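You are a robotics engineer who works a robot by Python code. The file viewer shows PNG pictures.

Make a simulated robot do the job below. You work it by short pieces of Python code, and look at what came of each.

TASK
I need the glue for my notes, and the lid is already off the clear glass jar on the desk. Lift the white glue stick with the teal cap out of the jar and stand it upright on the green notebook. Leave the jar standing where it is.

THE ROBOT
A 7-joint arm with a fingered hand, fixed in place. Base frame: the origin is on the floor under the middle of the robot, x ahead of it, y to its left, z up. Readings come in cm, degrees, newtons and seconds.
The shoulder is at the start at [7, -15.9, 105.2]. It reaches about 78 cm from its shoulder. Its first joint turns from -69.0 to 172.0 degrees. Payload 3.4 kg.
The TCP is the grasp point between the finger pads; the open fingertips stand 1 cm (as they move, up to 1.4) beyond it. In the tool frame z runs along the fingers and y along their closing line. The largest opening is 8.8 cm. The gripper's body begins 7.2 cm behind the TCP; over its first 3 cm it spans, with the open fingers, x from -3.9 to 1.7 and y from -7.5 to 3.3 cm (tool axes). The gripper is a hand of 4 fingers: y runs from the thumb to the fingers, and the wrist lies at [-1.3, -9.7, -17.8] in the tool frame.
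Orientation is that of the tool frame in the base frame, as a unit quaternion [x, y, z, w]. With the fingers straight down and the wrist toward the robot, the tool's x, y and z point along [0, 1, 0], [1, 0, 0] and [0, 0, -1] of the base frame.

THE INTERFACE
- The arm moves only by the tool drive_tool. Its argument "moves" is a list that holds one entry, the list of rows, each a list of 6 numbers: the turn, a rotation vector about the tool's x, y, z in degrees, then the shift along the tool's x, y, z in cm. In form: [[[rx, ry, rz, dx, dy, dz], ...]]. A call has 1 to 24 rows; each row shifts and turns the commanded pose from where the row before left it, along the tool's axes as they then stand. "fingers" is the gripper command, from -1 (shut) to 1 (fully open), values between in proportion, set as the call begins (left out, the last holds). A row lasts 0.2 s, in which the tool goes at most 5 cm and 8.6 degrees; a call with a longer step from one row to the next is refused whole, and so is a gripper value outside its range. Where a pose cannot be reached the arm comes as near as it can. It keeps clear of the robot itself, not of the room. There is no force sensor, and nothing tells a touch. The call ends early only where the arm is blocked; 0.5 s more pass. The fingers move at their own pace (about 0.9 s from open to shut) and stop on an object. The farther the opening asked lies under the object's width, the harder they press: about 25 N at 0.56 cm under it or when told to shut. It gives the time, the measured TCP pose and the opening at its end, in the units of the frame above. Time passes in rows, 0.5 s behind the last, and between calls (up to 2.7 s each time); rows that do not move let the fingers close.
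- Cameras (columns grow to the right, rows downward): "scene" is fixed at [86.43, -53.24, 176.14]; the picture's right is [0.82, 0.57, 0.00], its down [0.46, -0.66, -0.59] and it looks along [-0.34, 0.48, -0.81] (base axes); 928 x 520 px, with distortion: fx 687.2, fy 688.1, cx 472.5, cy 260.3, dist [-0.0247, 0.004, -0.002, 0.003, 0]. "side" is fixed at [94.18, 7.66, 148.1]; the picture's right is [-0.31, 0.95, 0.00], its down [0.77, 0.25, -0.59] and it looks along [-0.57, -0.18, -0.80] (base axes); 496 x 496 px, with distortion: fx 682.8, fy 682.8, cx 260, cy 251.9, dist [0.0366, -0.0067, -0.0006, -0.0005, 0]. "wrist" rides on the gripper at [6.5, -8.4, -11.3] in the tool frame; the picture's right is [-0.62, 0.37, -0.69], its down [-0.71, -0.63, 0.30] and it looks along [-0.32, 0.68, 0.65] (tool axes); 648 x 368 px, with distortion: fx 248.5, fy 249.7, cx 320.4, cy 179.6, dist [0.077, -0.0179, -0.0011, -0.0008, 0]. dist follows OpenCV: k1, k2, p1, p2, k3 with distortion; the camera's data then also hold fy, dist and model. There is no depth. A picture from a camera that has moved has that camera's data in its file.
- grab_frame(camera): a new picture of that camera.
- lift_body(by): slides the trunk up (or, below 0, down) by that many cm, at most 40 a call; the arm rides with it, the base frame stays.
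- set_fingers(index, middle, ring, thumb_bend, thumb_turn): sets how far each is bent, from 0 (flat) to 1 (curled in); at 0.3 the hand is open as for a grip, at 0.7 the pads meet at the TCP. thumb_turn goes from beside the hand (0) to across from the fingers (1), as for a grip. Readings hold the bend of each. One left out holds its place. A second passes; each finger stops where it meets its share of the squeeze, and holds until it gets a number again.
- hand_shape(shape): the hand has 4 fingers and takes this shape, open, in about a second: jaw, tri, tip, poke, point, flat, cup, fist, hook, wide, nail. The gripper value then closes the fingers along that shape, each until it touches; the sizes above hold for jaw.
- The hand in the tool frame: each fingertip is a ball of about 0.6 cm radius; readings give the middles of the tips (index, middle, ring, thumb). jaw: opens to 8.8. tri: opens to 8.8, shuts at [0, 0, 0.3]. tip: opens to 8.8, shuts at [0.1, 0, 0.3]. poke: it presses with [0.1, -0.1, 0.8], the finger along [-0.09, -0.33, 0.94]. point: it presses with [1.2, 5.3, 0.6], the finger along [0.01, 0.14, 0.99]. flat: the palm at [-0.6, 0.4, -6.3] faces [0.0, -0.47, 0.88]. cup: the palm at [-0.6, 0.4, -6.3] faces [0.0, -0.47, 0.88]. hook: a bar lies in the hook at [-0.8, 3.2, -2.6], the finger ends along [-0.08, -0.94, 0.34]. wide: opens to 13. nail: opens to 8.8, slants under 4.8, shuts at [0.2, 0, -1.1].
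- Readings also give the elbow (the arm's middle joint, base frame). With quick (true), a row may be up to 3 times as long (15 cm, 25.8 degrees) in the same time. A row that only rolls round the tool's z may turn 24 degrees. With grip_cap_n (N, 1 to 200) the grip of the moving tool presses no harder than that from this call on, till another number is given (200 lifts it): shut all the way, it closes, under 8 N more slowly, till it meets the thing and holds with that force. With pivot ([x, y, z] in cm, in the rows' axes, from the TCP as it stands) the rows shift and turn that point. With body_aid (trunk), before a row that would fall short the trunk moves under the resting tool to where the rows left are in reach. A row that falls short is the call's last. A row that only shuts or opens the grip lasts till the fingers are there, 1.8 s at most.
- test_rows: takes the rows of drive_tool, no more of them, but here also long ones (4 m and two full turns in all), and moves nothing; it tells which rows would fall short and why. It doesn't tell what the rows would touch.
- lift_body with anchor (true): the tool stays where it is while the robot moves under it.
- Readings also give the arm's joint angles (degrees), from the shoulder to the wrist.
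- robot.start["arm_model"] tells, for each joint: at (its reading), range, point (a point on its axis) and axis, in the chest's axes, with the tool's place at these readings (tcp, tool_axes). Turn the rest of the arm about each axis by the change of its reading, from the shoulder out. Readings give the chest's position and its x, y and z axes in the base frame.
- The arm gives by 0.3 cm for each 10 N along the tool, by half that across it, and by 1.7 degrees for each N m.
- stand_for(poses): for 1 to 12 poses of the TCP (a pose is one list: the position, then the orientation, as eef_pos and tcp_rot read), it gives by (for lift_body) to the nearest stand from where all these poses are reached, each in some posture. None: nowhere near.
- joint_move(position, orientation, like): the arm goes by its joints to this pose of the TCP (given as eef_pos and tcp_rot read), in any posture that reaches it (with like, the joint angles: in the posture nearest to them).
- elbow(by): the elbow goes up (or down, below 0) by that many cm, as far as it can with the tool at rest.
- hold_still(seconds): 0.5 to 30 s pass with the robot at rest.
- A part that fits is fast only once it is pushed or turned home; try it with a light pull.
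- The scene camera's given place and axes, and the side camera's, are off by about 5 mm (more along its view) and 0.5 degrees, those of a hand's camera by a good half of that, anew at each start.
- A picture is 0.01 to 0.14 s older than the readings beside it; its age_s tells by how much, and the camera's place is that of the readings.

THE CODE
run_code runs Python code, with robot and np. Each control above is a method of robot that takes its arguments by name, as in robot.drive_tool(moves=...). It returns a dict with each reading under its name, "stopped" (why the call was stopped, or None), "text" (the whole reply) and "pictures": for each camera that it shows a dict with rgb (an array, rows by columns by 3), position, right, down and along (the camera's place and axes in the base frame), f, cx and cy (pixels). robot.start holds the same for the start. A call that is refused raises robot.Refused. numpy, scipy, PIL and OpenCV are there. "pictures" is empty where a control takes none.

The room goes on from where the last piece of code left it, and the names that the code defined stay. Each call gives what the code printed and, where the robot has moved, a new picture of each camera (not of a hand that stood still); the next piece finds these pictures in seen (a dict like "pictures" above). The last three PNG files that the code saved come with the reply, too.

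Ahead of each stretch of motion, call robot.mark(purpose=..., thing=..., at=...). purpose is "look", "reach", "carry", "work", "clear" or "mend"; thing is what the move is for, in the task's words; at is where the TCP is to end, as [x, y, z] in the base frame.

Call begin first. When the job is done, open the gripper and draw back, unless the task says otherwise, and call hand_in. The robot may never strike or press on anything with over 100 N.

Request:
begin()

```text
The code runs in /workdir/runs/start0.
clock: 0.0
eef_pos: [36.38, 15.78, 98.47]
tcp_rot: [0.707, 0.707, 0.0, 0.0]
grip_width: 8.75
shape: jaw
bend: [0.3, 0.3, 0.3, 0.3, 0.97]
fingertips: [[0.54, 4.9, 0.16], [-0.94, 4.98, 0.36], [-2.29, 5.08, -0.05], [0.05, -4.96, 0.05]]
joint angles: [141.6, -0.6, 74.3, 109.0, 99.2, 70.6, -74.0]
elbow: [24.92, -12.83, 126.92]
trunk travel left (down, up): [-67.5, 16.5]
chest position: [0.03, 0.03, 105.27]
chest axes: [[1.0, -0.0002, -0.0003], [0.0002, 1.0, 0.0003], [0.0003, -0.0003, 1.0]]
at 0 s; pictures: scene, wrist, side
```

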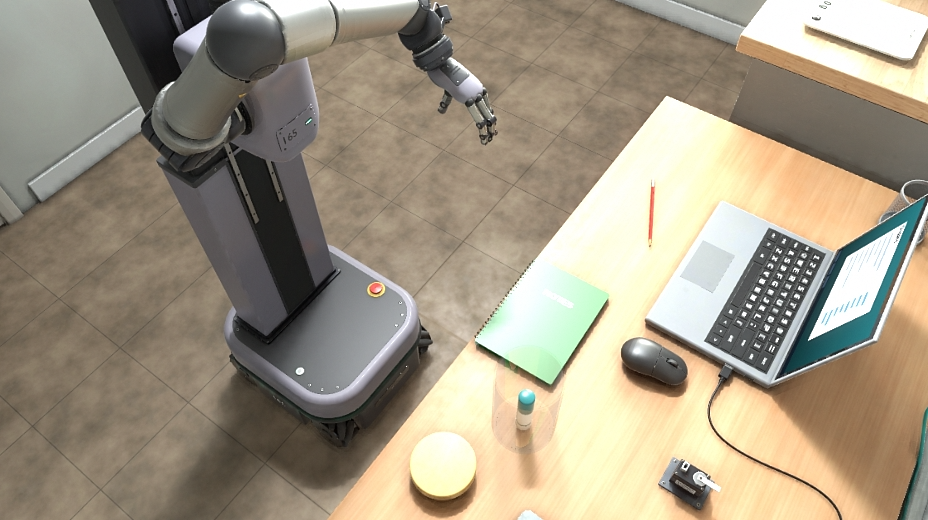

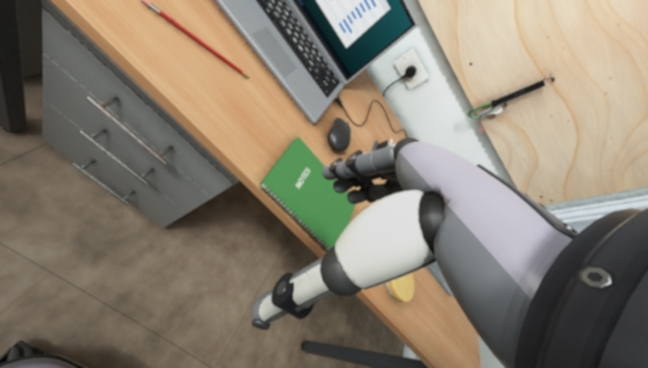

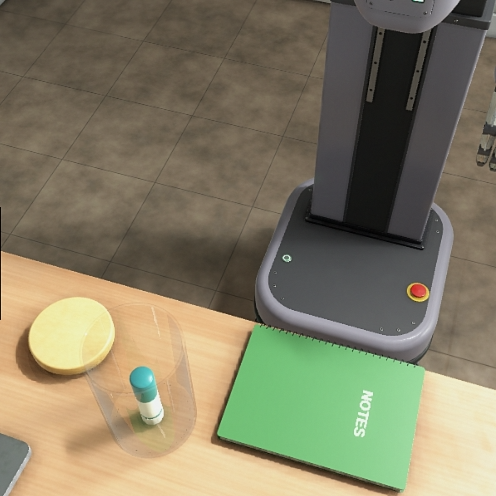

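```python
import numpy as np, cv2
from PIL import Image
print(robot.start.keys())
for k,v in robot.start.items():
    if k!='pictures': print(k, v)
for k,p in robot.start['pictures'].items():
    print(k,{a:b for a,b in p.items() if a!='rgb'})
P=robot.start['pictures']
def crop(im,box,s,name):
    I=Image.fromarray(im).crop(box); I=I.resize((I.width*s,I.height*s),Image.LANCZOS); I.save(name)
crop(P['scene']['rgb'],(460,320,600,470),7,'a.png')
crop(P['side']['rgb'],(60,280,220,470),6,'b.png')
```

```text
dict_keys(['stopped', 'text', 'clock', 'eef_pos', 'tcp_rot', 'grip_width', 'shape', 'bend', 'fingertips', 'joint angles', 'elbow', 'trunk travel left (down, up)', 'chest position', 'chest axes', 'pictures', 'arm_model'])
stopped None
text clock: 0.0
eef_pos: [36.38, 15.78, 98.47]
tcp_rot: [0.707, 0.707, 0.0, 0.0]
grip_width: 8.75
shape: jaw
bend: [0.3, 0.3, 0.3, 0.3, 0.97]
fingertips: [[0.54, 4.9, 0.16], [-0.94, 4.98, 0.36], [-2.29, 5.08, -0.05], [0.05, -4.96, 0.05]]
joint angles: [141.6, -0.6, 74.3, 109.0, 99.2, 70.6, -74.0]
elbow: [24.92, -12.83, 126.92]
trunk travel left (down, up): [-67.5, 16.5]
chest position: [0.03, 0.03, 105.27]
chest axes: [[1.0, -0.0002, -0.0003], [0.0002, 1.0, 0.0003], [0.0003, -0.0003, 1.0]]
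clock 0.0
eef_pos [36.38, 15.78, 98.47]
tcp_rot [0.707, 0.707, 0.0, 0.0]
grip_width 8.75
shape jaw
bend [0.3, 0.3, 0.3, 0.3, 0.97]
fingertips [[0.54, 4.9, 0.16], [-0.94, 4.98, 0.36], [-2.29, 5.08, -0.05], [0.05, -4.96, 0.05]]
joint angles [141.6, -0.6, 74.3, 109.0, 99.2, 70.6, -74.0]
elbow [24.92, -12.83, 126.92]
trunk travel left (down, up) [-67.5, 16.5]
chest position [0.03, 0.03, 105.27]
chest axes [[1.0, -0.0002, -0.0003], [0.0002, 1.0, 0.0003], [0.0003, -0.0003, 1.0]]
arm_model {'at': [141.58, -0.61, 74.27, 109.04, 99.22, 70.57, -73.96], 'range': [[-66.0, 170.0], [-23.0, 147.0], [-147.0, 147.0], [2.0, 144.0], [-164.0, 164.0], [-115.0, 115.0], [-172.0, 172.0]], 'point': [[6.96, -9.19, 0.03], [6.96, -15.85, 0.03], [12.18, -15.76, 6.61], [24.93, -12.8, 21.45], [26.72, -3.39, 19.45], [26.57, 14.62, 11.04], [29.88, 14.62, 6.65]], 'axis': [[0.0, -1.0, 0.0003], [0.7837, -0.0002, -0.6212], [0.6212, 0.0109, 0.7836], [-0.7561, 0.2713, 0.5956], [-0.0078, 0.9062, -0.4227], [-0.7671, -0.2766, -0.5788], [0.6023, -0.0001, -0.7982]], 'slides': [False, False, False, False, False, False, False], 'tcp': [36.27, 15.88, -6.73], 'tool_axes': [[-0.0002, 1.0, -0.0003], [1.0, 0.0002, 0.0007], [0.0007, -0.0003, -1.0]]}
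scene {'position': array([ 86.43, -53.24, 176.14]), 'right': array([0.8186, 0.5744, 0.    ]), 'down': array([ 0.4638, -0.661 , -0.5898]), 'along': array([-0.3388,  0.4828, -0.8075]), 'f': 687.2, 'cx': 472.5, 'cy': 260.3, 'fy': 688.1, 'dist': array([-0.0247,  0.004 , -0.002 ,  0.003 ,  0.    ]), 'model': 'radial', 'age_s': 0.041}
wrist {'position': array([ 27.99,  22.38, 109.86]), 'right': array([ 0.3686, -0.6203,  0.6924]), 'down': array([-0.6291, -0.7148, -0.3054]), 'along': array([ 0.6844, -0.3231, -0.6536]), 'f': 248.5, 'cx': 320.4, 'cy': 179.6, 'fy': 249.7, 'dist': array([ 0.077 , -0.0179, -0.0011, -0.0008,  0.    ]), 'model': 'radial', 'age_s': 0.022}
side {'position': array([ 94.18,   7.66, 148.1 ]), 'right': array([-0.3066,  0.9518,  0.    ]), 'down': array([ 0.7658,  0.2467, -0.5939]), 'along': array([-0.5653, -0.1821, -0.8045]), 'f': 682.8, 'cx': 260.0, 'cy': 251.9, 'fy': 682.8, 'dist': array([ 0.0366, -0.0067, -0.0006, -0.0005,  0.    ]), 'model': 'radial', 'age_s': 0.036}
at 0 s; pictures: a.png, b.png
```

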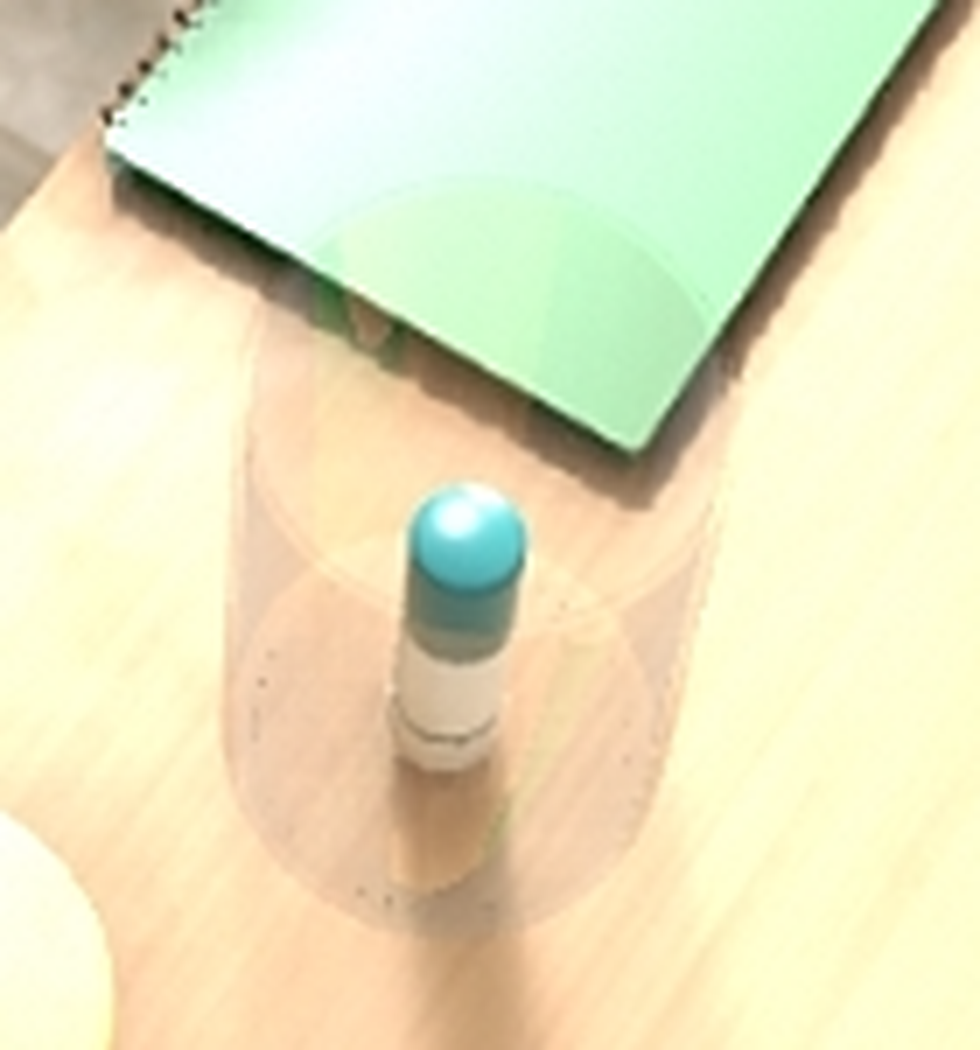

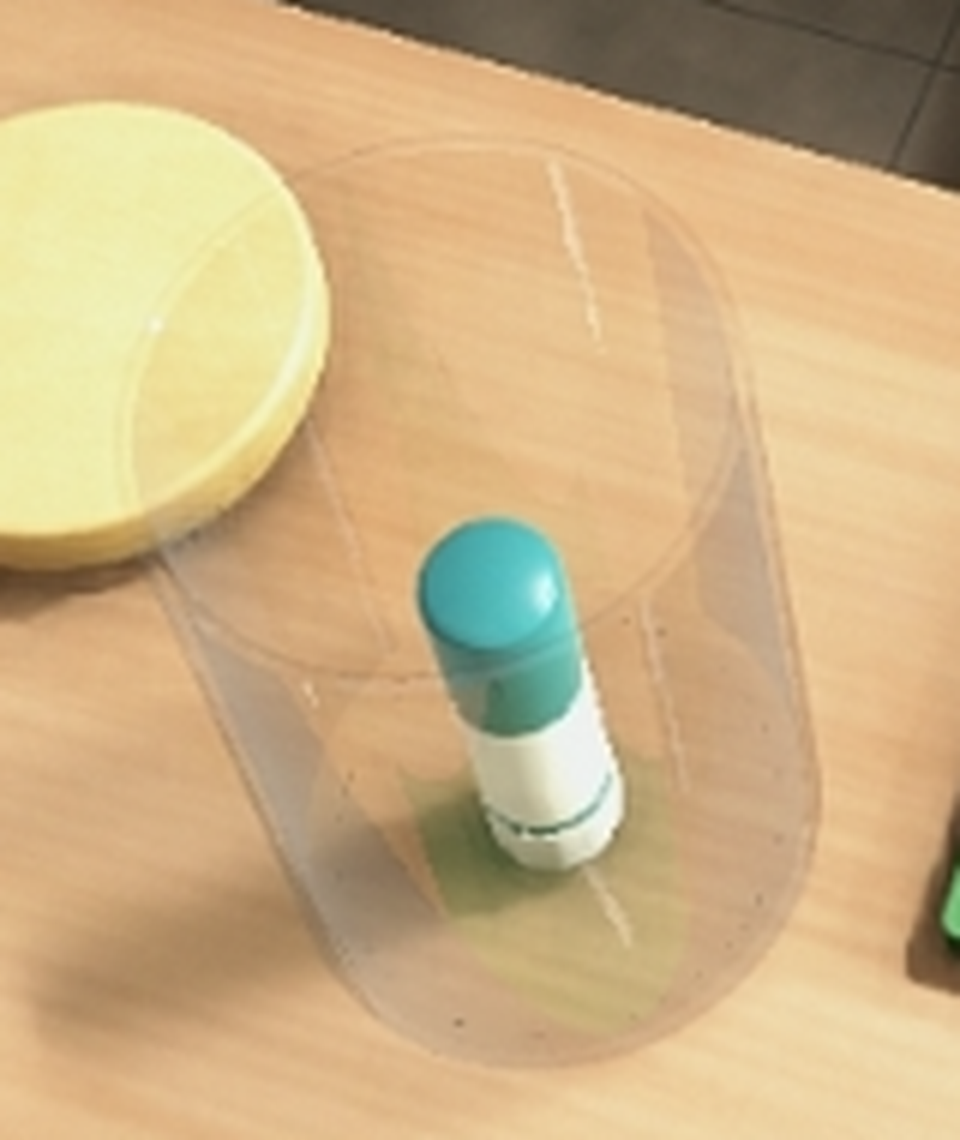

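```python
from scipy.optimize import least_squares
from scipy.spatial.transform import Rotation as Rot
def K(p): return np.array([[p['f'],0,p['cx']],[0,p['fy'],p['cy']],[0,0,1.]])
def Rm(p): return np.array([p['right'],p['down'],p['along']])
def ray(p,uv):
    n=cv2.undistortPoints(np.array([[uv]],float),K(p),np.array(p['dist'],float))[0,0]
    d=Rm(p).T@np.array([n[0],n[1],1]); return np.array(p['position']),d/np.linalg.norm(d)
def proj(p,X):
    X=np.atleast_2d(np.array(X,float)); c=(X-p['position'])@Rm(p).T
    return cv2.projectPoints(c,np.zeros(3),np.zeros(3),K(p),np.array(p['dist'],float))[0][:,0]
def tri(obs):
    A=np.zeros((3,3));b=np.zeros(3);rs=[ray(p,uv) for p,uv in obs]
    for o,d in rs:
        M=np.eye(3)-np.outer(d,d);A+=M;b+=M@o
    X=np.linalg.solve(A,b)
    return X.round(2),[round(float(np.linalg.norm(np.cross(X-o,d))),2) for o,d in rs]
def onz(p,uv,z):
    o,d=ray(p,uv);return o+d*(z-o[2])/d[2]
sc,sd=P['scene'],P['side']
A=lambda x,y:(460+x/7-.5,320+y/7-.5)
B=lambda x,y:(60+x/6-.5,280+y/6-.5)
print('cap top',tri([(sc,A(468,535)),(sd,B(492,582))]))
print('base',tri([(sc,A(443,725)),(sd,B(556,808))]))
print('rim c',tri([(sc,A(487,405)),(sd,B(432,407))]))
print('jar bottom',tri([(sc,A(445,730)),(sd,B(560,820))]))
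crop(sc['rgb'],(460,240,630,400),6,'a.png')
crop(sd['rgb'],(200,300,440,496),4,'b.png')
```

```text
cap top (array([ 68.08, -13.57,  83.96]), [0.09, 0.09])
base (array([ 68.16, -13.68,  74.42]), [0.13, 0.13])
rim c (array([ 68.11, -13.67,  90.16]), [0.1, 0.1])
jar bottom (array([ 68.21, -13.61,  74.05]), [0.11, 0.11])
at 0 s; pictures: a.png, b.png
```

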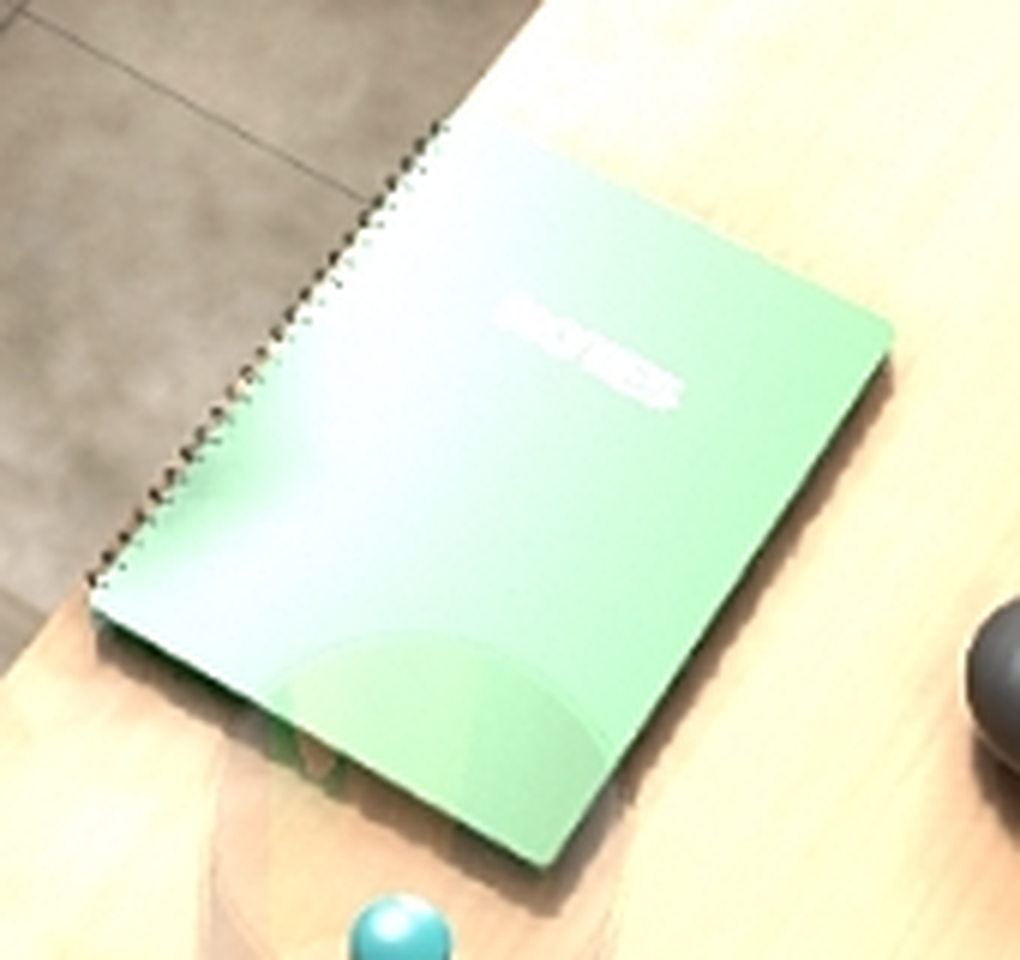

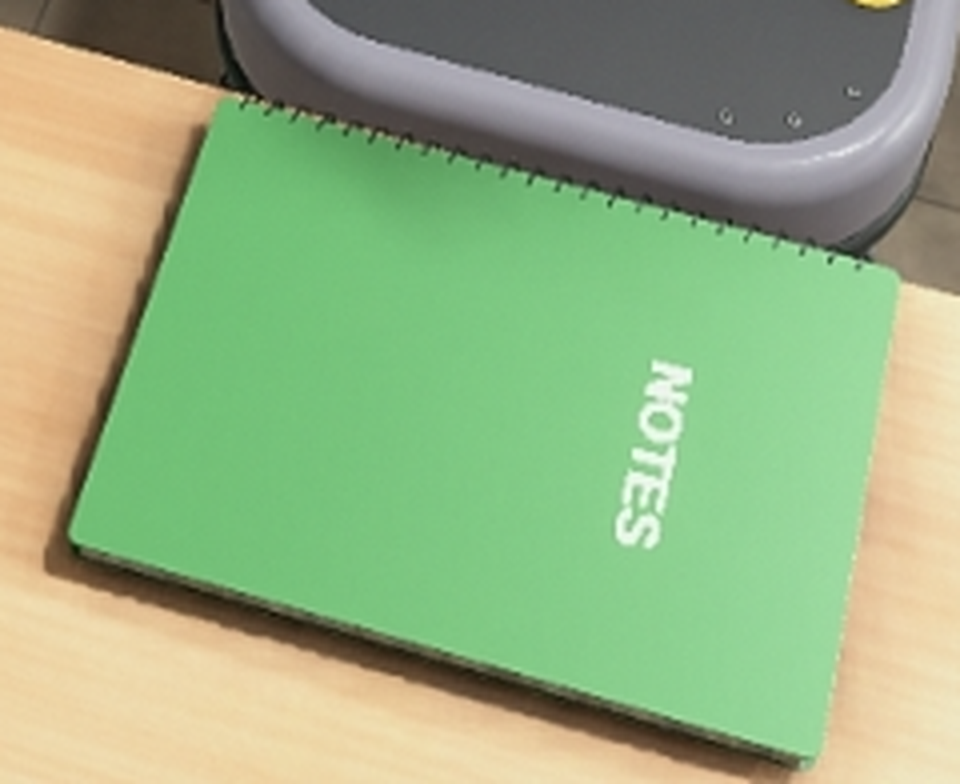

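```python
A2=lambda x,y:(460+x/6-.5,240+y/6-.5)
B2=lambda x,y:(200+x/4-.5,300+y/4-.5)
for a,b in [((88,603),(221,95)),((546,870),(66,541)),((897,330),(818,766))]:
    print(tri([(sc,A2(*a)),(sd,B2(*b))]))
print('N',tri([(sc,A2(591,355)),(sd,B2(654,455))]))
rimB=[(490,133),(600,165),(680,225),(745,370),(720,500),(640,600),(400,680),(250,650),(160,540),(115,440),(150,310),(290,178),(380,143)]
rimA=[(480,175),(600,202),(700,285),(380,197),(310,248),(255,340),(243,430),(290,545),(380,610),(590,622),(680,545),(738,420)]
def circ(obs,x0):
    def f(v):
        return [np.linalg.norm(onz(p,uv,v[2])[:2]-v[:2])-v[3] for p,uv in obs]
    r=least_squares(f,x0);return r.x.round(2),np.round(r.fun,2)
print(circ([(sd,B(*u)) for u in rimB]+[(sc,A(*u)) for u in rimA],[68,-13.6,90,5]))
botB=[(822,820),(795,930),(700,1025),(540,1068),(420,1045),(340,975)]
botA=[(222,740),(250,850),(330,915),(440,940),(560,910),(640,835)]
print(circ([(sd,B(*u)) for u in botB]+[(sc,A(*u)) for u in botA],[68,-13.6,74,5]))
def overlay(p,box,s,curves,name):
    I=Image.fromarray(p['rgb']).crop(box); I=np.array(I.resize((I.width*s,I.height*s),Image.LANCZOS))
    for c in curves:
        for u in proj(p,c):
            cv2.circle(I,(int((u[0]+.5-box[0])*s),int((u[1]+.5-box[1])*s)),1,(255,0,0),-1)
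    Image.fromarray(I).save(name)
def ring(x,y,z,r,n=40):
    t=np.linspace(0,2*np.pi,n,endpoint=False);return np.c_[x+r*np.cos(t),y+r*np.sin(t),z+0*t]
cs=[ring(68.1,-13.65,90.2,5.3),ring(68.1,-13.65,74,5.3),ring(68.1,-13.6,83.7,1.3,20),ring(68.1,-13.6,74.4,1.3,20)]
overlay(sc,(460,320,600,470),7,cs,'a.png');overlay(sd,(60,280,220,470),6,cs,'b.png')
```

```text
(array([53.64, -6.16, 75.09]), [0.14, 0.14])
(array([68.41, -5.81, 75.04]), [0.1, 0.1])
(array([67.83, 15.19, 74.6 ]), [0.01, 0.01])
N (array([60.9 ,  9.13, 74.92]), [0.1, 0.1])
(array([ 68.07, -13.64,  90.42,   4.91]), array([ 0.15,  0.08,  0.04,  0.09,  0.12,  0.07, -0.19, -0.13, -0.37,
       -0.03,  0.04,  0.08,  0.12, -0.04,  0.04,  0.11, -0.16, -0.29,
       -0.29, -0.09,  0.16,  0.19,  0.25, -0.05,  0.07]))
(array([ 68.01, -13.63,  73.73,   4.94]), array([ 0.01,  0.1 , -0.03, -0.19, -0.1 , -0.07, -0.18,  0.14,  0.07,
       -0.  ,  0.05,  0.21]))
at 0 s; pictures: a.png, b.png
```

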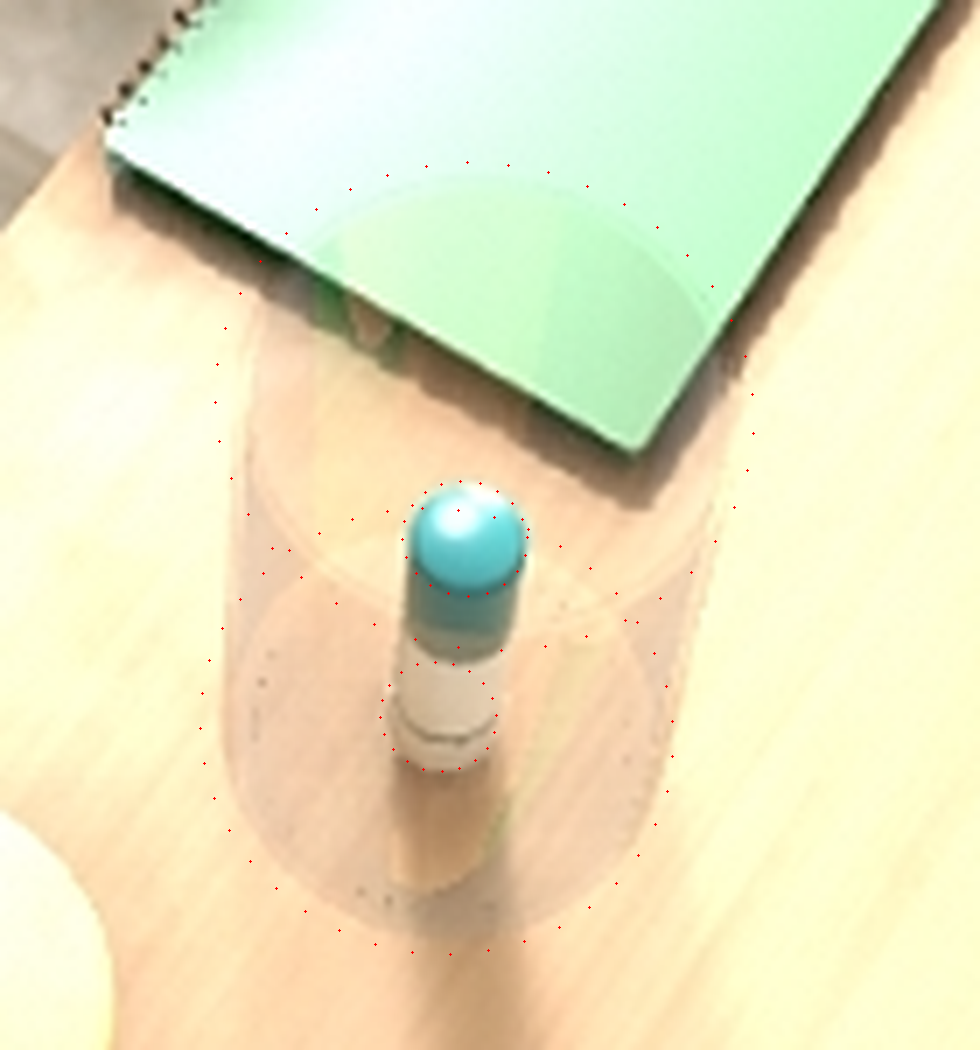

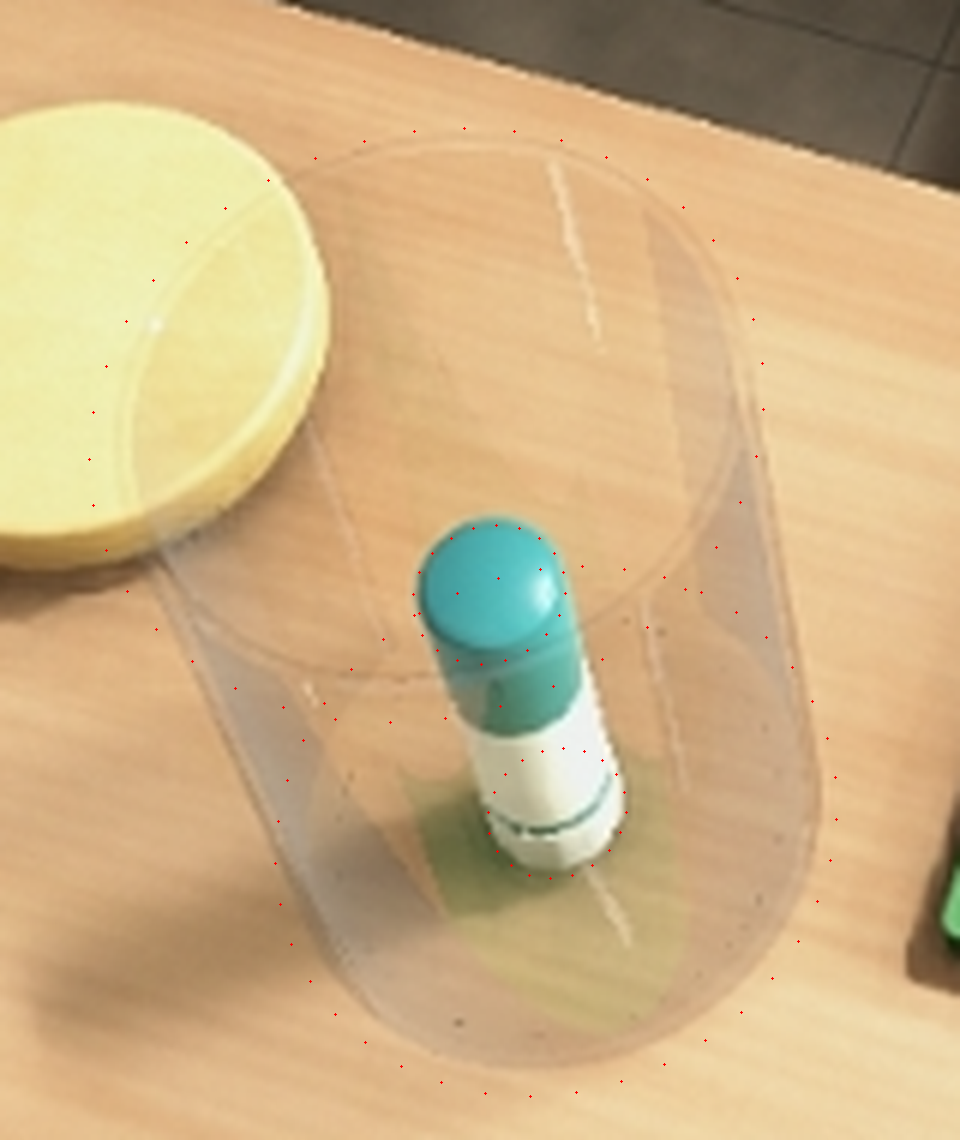

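```python
def T(r): return np.array(r['eef_pos']),Rot.from_quat(r['tcp_rot']).as_matrix()
p0,R0=T(robot.start)
def toolpts(r,pts):
    p,R=T(r);return p+np.atleast_2d(pts)@R.T
ax=[toolpts(robot.start,[[0,0,-z] for z in range(0,19)]),toolpts(robot.start,robot.start['fingertips']),toolpts(robot.start,[[-1.3,-9.7,-17.8]]),toolpts(robot.start,[[0,y,-7.2] for y in np.arange(-7,4)])]
overlay(sc,(390,0,520,160),7,ax,'a.png')
overlay(P['wrist'],(200,100,648,368),3,ax,'b.png')
```

```text
at 0 s; pictures: a.png, b.png
```

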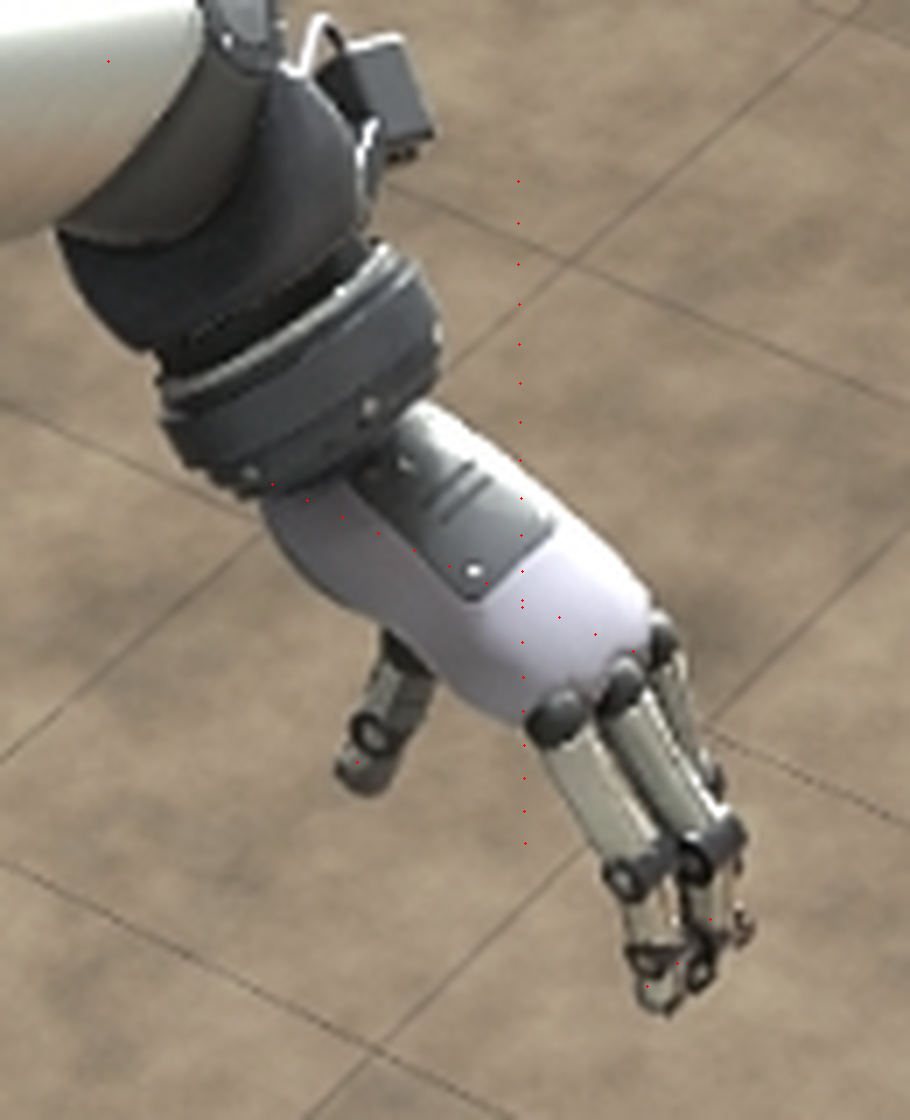

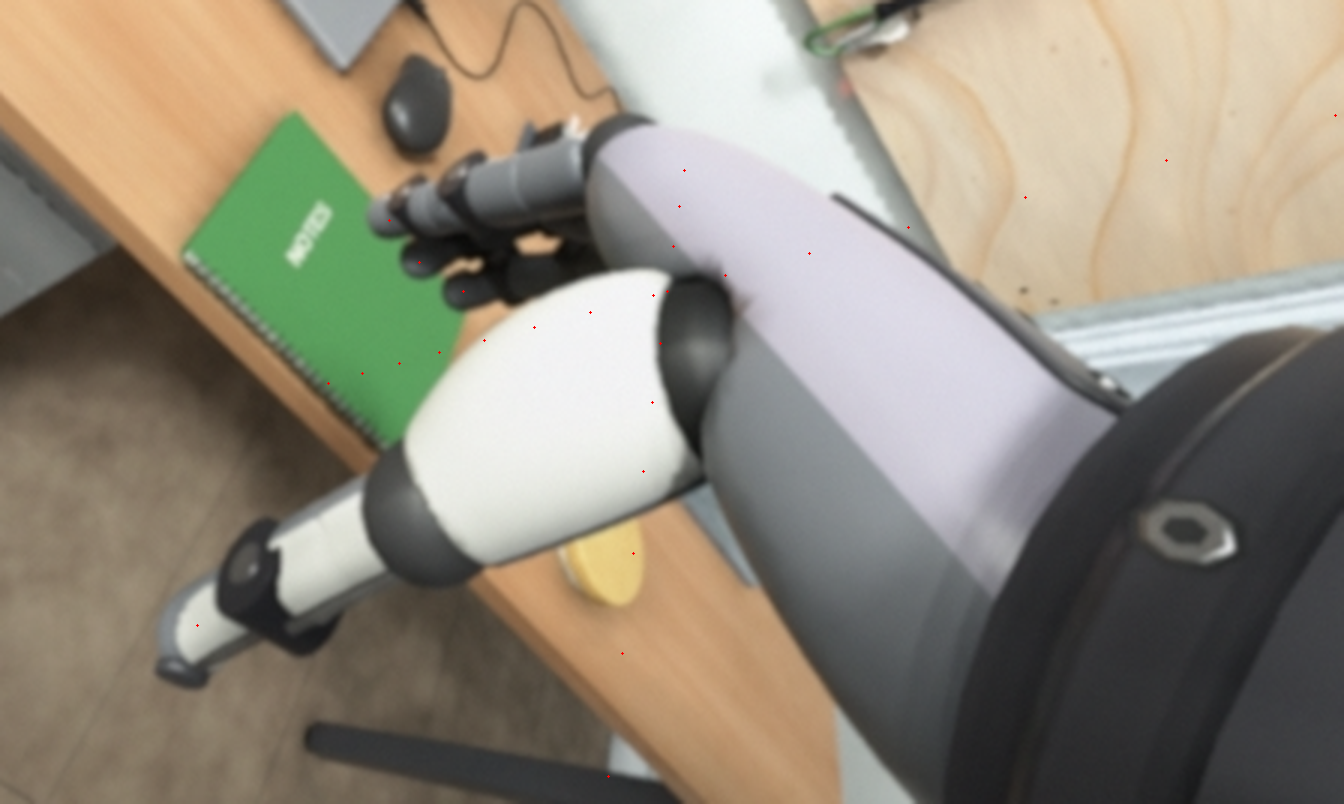

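```python
wr=P['wrist']
def tool_of(r,X):
    p,R=T(r);return (np.array(X)-p)@R
def on_toolx(r,cam,uv,x):
    o,d=ray(cam,uv);p,R=T(r);o=(o-p)@R;d=d@R
    return (o+d*(x-o[0])/d[0]).round(2)
W=lambda x,y:(200+x/3-.5,100+y/3-.5)
S=lambda x,y:(390+x/7-.5,0+y/7-.5)
for n,uv in dict(tcmc=(690,360),tmcp=(420,520),tip_=(275,590),ttip=(195,635),imcp=(625,150),ipip=(470,200),idip=(415,210),itip=(388,220)).items():
    print(n,[on_toolx(robot.start,wr,W(*uv),x) for x in (0,0.5,1)])
for n,a,b in [('imcp',(660,640),(625,155)),('ipip',(705,780),(470,200)),('tIP',(385,740),(275,590)),('ttip',(362,770),(195,635))]:
    X,e=tri([(sc,S(*a)),(wr,W(*b))]);print(n,tool_of(robot.start,X).round(2),e)
for n,uv,x in [('rmcp',(557,718),-2.9),('rpip',(640,872),-2.6),('rdip',(655,955),-2.4),('rtip',(658,990),-2.3),('mmcp',(622,685),-0.94),('mpip',(712,845),-.94),('mdip',(705,945),-.94)]:
    print(n,on_toolx(robot.start,sc,S(*uv),x))
```

```text
tcmc [array([ 0.  , -1.41, -7.62]), array([ 0.5 , -1.94, -7.91]), array([ 1.  , -2.47, -8.19])]
tmcp [array([ 0.  , -3.4 , -3.97]), array([ 0.5 , -3.78, -4.53]), array([ 1.  , -4.16, -5.09])]
tip_ [array([ 0.  , -4.38, -1.44]), array([ 0.5 , -4.68, -2.2 ]), array([ 1.  , -4.99, -2.95])]
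ttip [array([ 0.  , -5.08,  0.06]), array([ 0.5 , -5.33, -0.81]), array([ 1.  , -5.58, -1.68])]
imcp [array([ 0.  ,  4.52, -5.93]), array([ 0.5 ,  3.54, -6.34]), array([ 1.  ,  2.56, -6.75])]
ipip [array([ 0.  ,  5.22, -1.9 ]), array([ 0.5 ,  4.19, -2.62]), array([ 1.  ,  3.16, -3.34])]
idip [array([0.  , 5.99, 0.19]), array([ 0.5 ,  4.9 , -0.68]), array([ 1.  ,  3.81, -1.56])]
itip [array([0.  , 6.12, 1.25]), array([0.5 , 5.02, 0.29]), array([ 1.  ,  3.92, -0.67])]
imcp [ 0.95  2.88 -6.69] [0.19, 0.19]
ipip [ 0.99  3.96 -3.05] [0.36, 0.36]
tIP [-0.1  -4.15 -1.16] [0.14, 0.14]
ttip [-0.02 -4.94  0.21] [0.12, 0.12]
rmcp [-2.9   2.99 -7.36]
rpip [-2.6   5.03 -3.74]
rdip [-2.4   5.34 -1.25]
rtip [-2.3   5.37 -0.1 ]
mmcp [-0.94  3.36 -7.08]
mpip [-0.94  5.84 -3.72]
mdip [-0.94  5.73 -0.63]
at 0 s; pictures: none, as the robot has not moved
```

```python
robot.mark(purpose="reach",thing="white glue stick with the teal cap",at=[68.1,-13.6,83.0])
r=robot.hand_shape(shape='tip');print(r['text'])
```

```text
clock: 0.9
eef_pos: [36.37, 15.79, 98.47]
tcp_rot: [0.707, 0.707, 0.0, 0.0]
grip_width: 8.78
shape: tip
bend: [0.31, 0.9, 0.93, 0.33, 0.97]
fingertips: [[0.13, 4.87, 0.21], [-0.74, -0.34, -3.49], [-2.03, -0.49, -4.37], [0.05, -4.96, 0.05]]
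joint angles: [141.6, -0.6, 74.3, 109.0, 99.2, 70.6, -74.0]
elbow: [24.92, -12.83, 126.92]
trunk travel left (down, up): [-67.5, 16.5]
chest position: [0.02, 0.03, 105.27]
chest axes: [[1.0, 0.0, -0.0003], [0.0, 1.0, 0.0003], [0.0003, -0.0003, 1.0]]
at 1 s; pictures: scene, wrist, side
```

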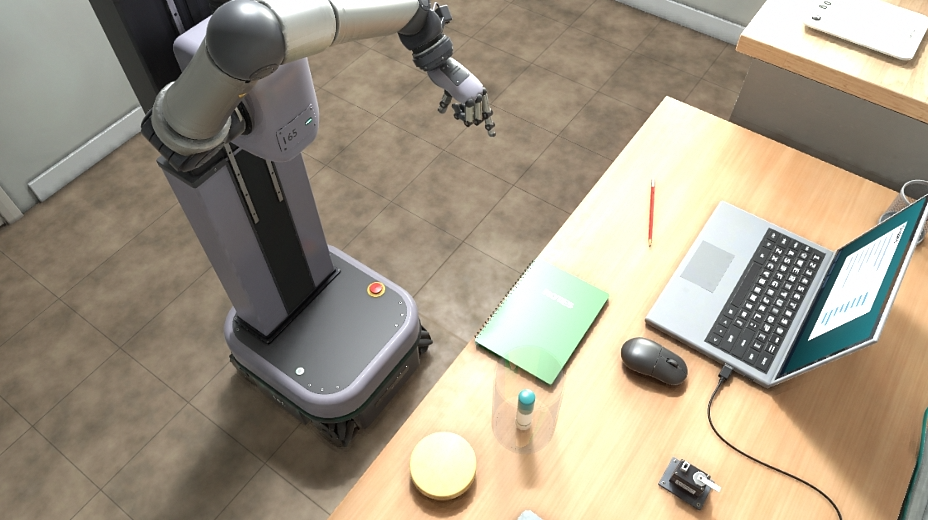

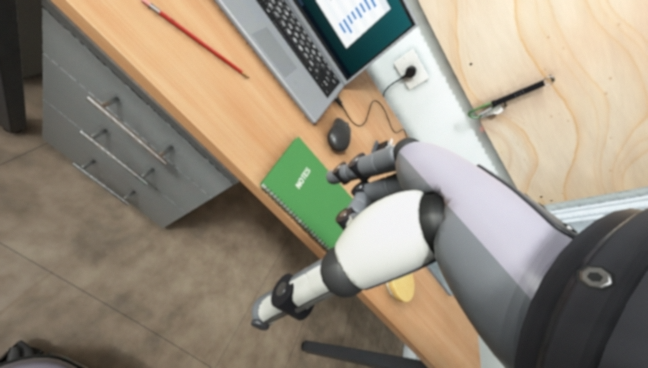

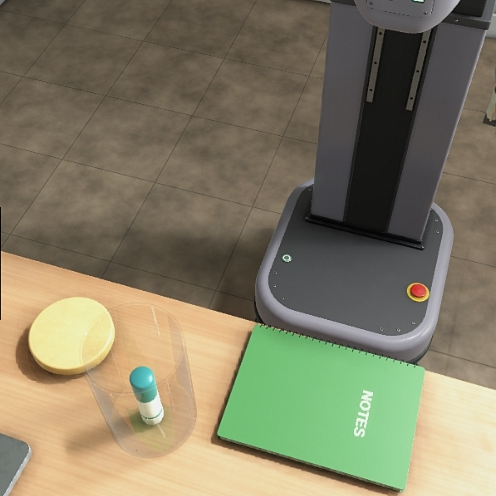

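```python
Rdown=np.array([[0,1,0],[1,0,0],[0,0,-1.]])
def ori(ax,ay,yaw=0):
    # ax: rear leans to tool -y ; ay: rear leans to tool +x
    return Rot.from_euler('z',yaw,degrees=True).as_matrix()@Rdown@Rot.from_euler('x',-ax,degrees=True).as_matrix()@Rot.from_euler('y',-ay,degrees=True).as_matrix()
Rg=ori(4,7);print(Rg.round(3))
def rows_for(p,R,poses):
    rows=[]
    for q,Q in poses:
        rows.append([*Rot.from_matrix(R.T@Q).as_rotvec(degrees=True),*(R.T@(np.array(q)-p))]);p,R=np.array(q,float),Q
    return [[float(v) for v in r_] for r_ in rows]
def slerp(R,Q,s): return R@Rot.from_rotvec(s*Rot.from_matrix(R.T@Q).as_rotvec()).as_matrix()
def ease(n):
    t=np.arange(1,n+1)/n;return 0.35*t+0.65*(0.5-0.5*np.cos(np.pi*t))
def line(p,R,q,Q,n): return [(p+(np.array(q)-p)*s,slerp(R,Q,s)) for s in ease(n)]
def bez(p,R,c,q,Q,n): return [((1-s)**2*p+2*s*(1-s)*np.array(c)+s*s*np.array(q),slerp(R,Q,s)) for s in ease(n)]
p,R=T(r)
pre=np.array([68.1,-13.6,92.5])
poses=bez(p,R,[64,-10,100],pre,Rg,17)
rows=rows_for(p,R,poses);print(np.round(rows,1))
t=robot.test_rows(moves=[rows+rows_for(pre,Rg,[([68.1,-13.6,82.8],Rg),([68.1,-13.6,102],Rg),([61,4.5,102],Rg),([61,4.5,83.5],Rg)])]);print(t['text'])
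```

```text
[[ 0.009  0.998  0.069]
 [ 0.993  0.    -0.122]
 [-0.122  0.07  -0.99 ]]
[[-0.1 -0.2  0.  -1.3  1.4 -0.1]
 [-0.1 -0.3  0.  -1.8  2.  -0.1]
 [-0.2 -0.3  0.  -2.3  2.4 -0. ]
 [-0.2 -0.4  0.  -2.6  2.8  0. ]
 [-0.3 -0.5  0.  -2.8  3.   0.1]
 [-0.3 -0.5  0.  -2.8  3.1  0.3]
 [-0.3 -0.5  0.  -2.8  3.   0.4]
 [-0.3 -0.6  0.  -2.6  2.8  0.6]
 [-0.3 -0.6  0.  -2.3  2.5  0.7]
 [-0.3 -0.6  0.  -2.   2.2  0.8]
 [-0.3 -0.5  0.  -1.6  1.8  0.9]
 [-0.3 -0.5  0.  -1.3  1.5  0.9]
 [-0.3 -0.5  0.  -1.   1.1  0.9]
 [-0.2 -0.4  0.  -0.7  0.8  0.8]
 [-0.2 -0.3  0.  -0.4  0.5  0.7]
 [-0.1 -0.3  0.  -0.3  0.3  0.6]
 [-0.1 -0.2  0.  -0.2  0.2  0.4]]
every row is in reach
fingertips at the last pose, as now bent (base frame): [[65.8, 4.6, 83.7], [60.4, 4.3, 87.1], [60.0, 3.0, 88.1], [56.0, 4.6, 83.1]]
at 1 s; pictures: scene, wrist, side
```

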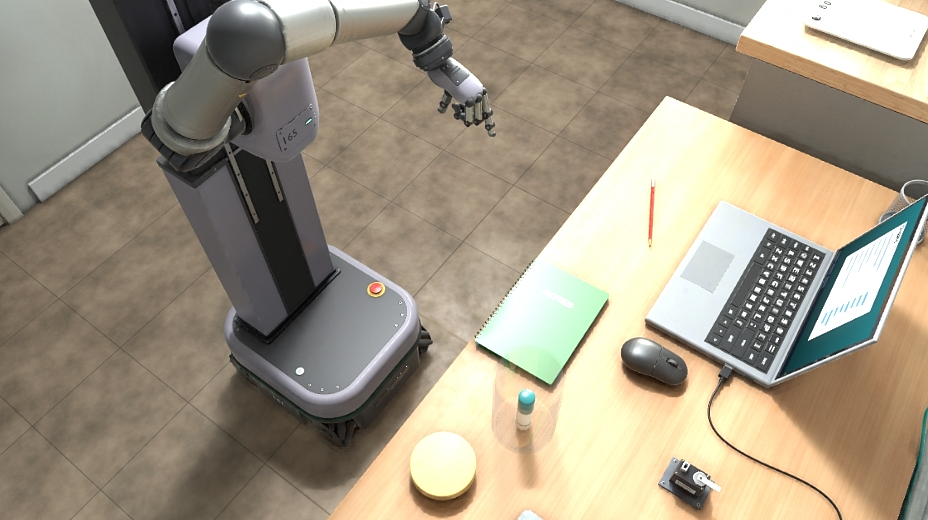

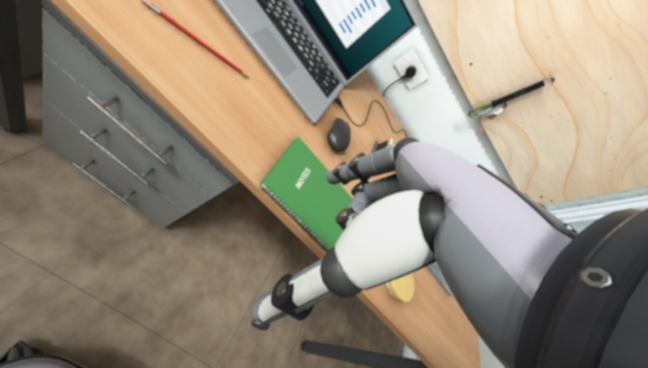

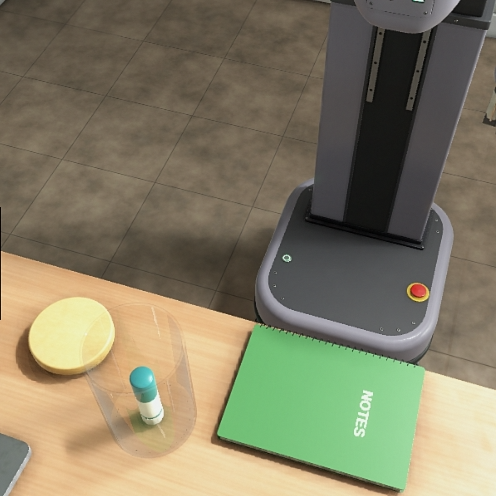

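```python
pre=np.array([68.1,-13.6,93.0])
robot.mark(purpose="reach",thing="white glue stick with the teal cap",at=pre.tolist())
rows=rows_for(p,R,bez(p,R,[64,-10,100],pre,Rg,16))
r=robot.drive_tool(moves=[rows],fingers=0.0);print(r['text'])
cmd=(pre.copy(),Rg.copy())
```

```text
clock: 5.3
eef_pos: [67.98, -13.52, 93.05]
tcp_rot: [0.706, 0.705, -0.018, 0.066]
grip_width: 4.3
shape: tip
bend: [0.5, 0.93, 0.95, 0.52, 1.0]
fingertips: [[0.07, 2.79, 0.25], [-0.74, -0.35, -3.99], [-2.06, -0.55, -4.57], [0.08, -2.8, 0.19]]
joint angles: [116.4, 25.3, 52.4, 69.0, 87.4, 48.5, -133.4]
elbow: [31.06, -25.63, 115.49]
joints allow a turn about the tool's z of: [70.0, -20.0]
trunk travel left (down, up): [-67.5, 16.5]
chest position: [0.07, -0.11, 105.16]
chest axes: [[1.0, 0.0, -0.001], [0.0, 1.0, 0.001], [0.001, -0.001, 1.0]]
at 5 s; pictures: scene, wrist, side
```

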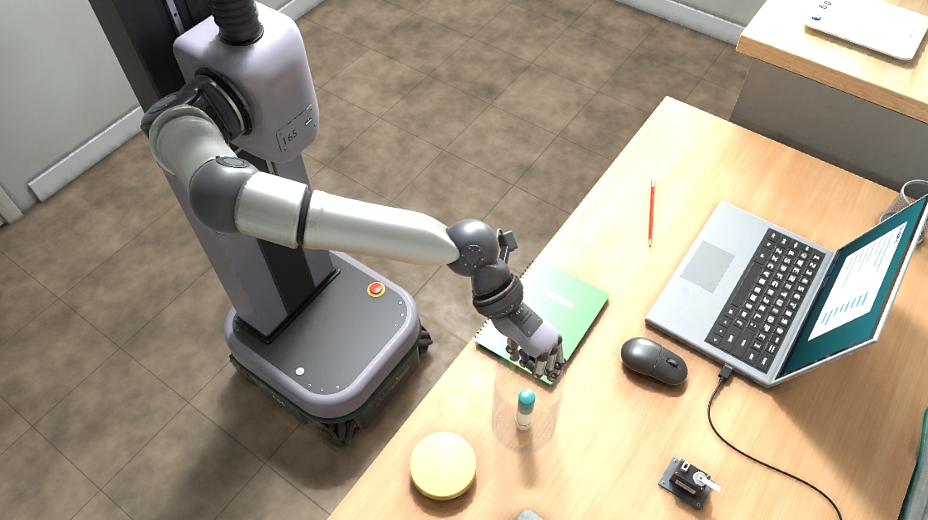

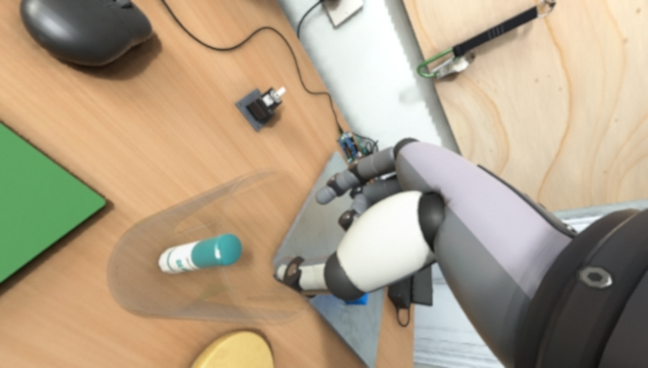

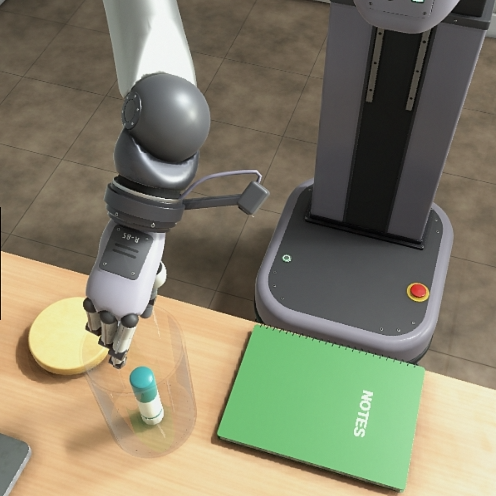

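```python
S1=dict(seen);r1=r
tips=toolpts(r,r['fingertips']);print(tips.round(2))
cs=[ring(68.07,-13.64,90.4,4.9,60),ring(68.1,-13.6,83.7,1.2,20),ring(68.1,-13.6,74.4,1.2,20),tips]
overlay(S1['scene'],(470,280,590,420),8,cs,'a.png');overlay(S1['side'],(65,210,205,400),6,cs,'b.png');overlay(S1['wrist'],(90,120,450,340),4,cs,'c.png')
```

```text
[[ 70.78 -13.47  92.98]
 [ 67.36 -13.78  97.07]
 [ 67.11 -15.03  97.78]
 [ 65.2  -13.47  92.66]]
at 5 s; pictures: a.png, b.png, c.png
```

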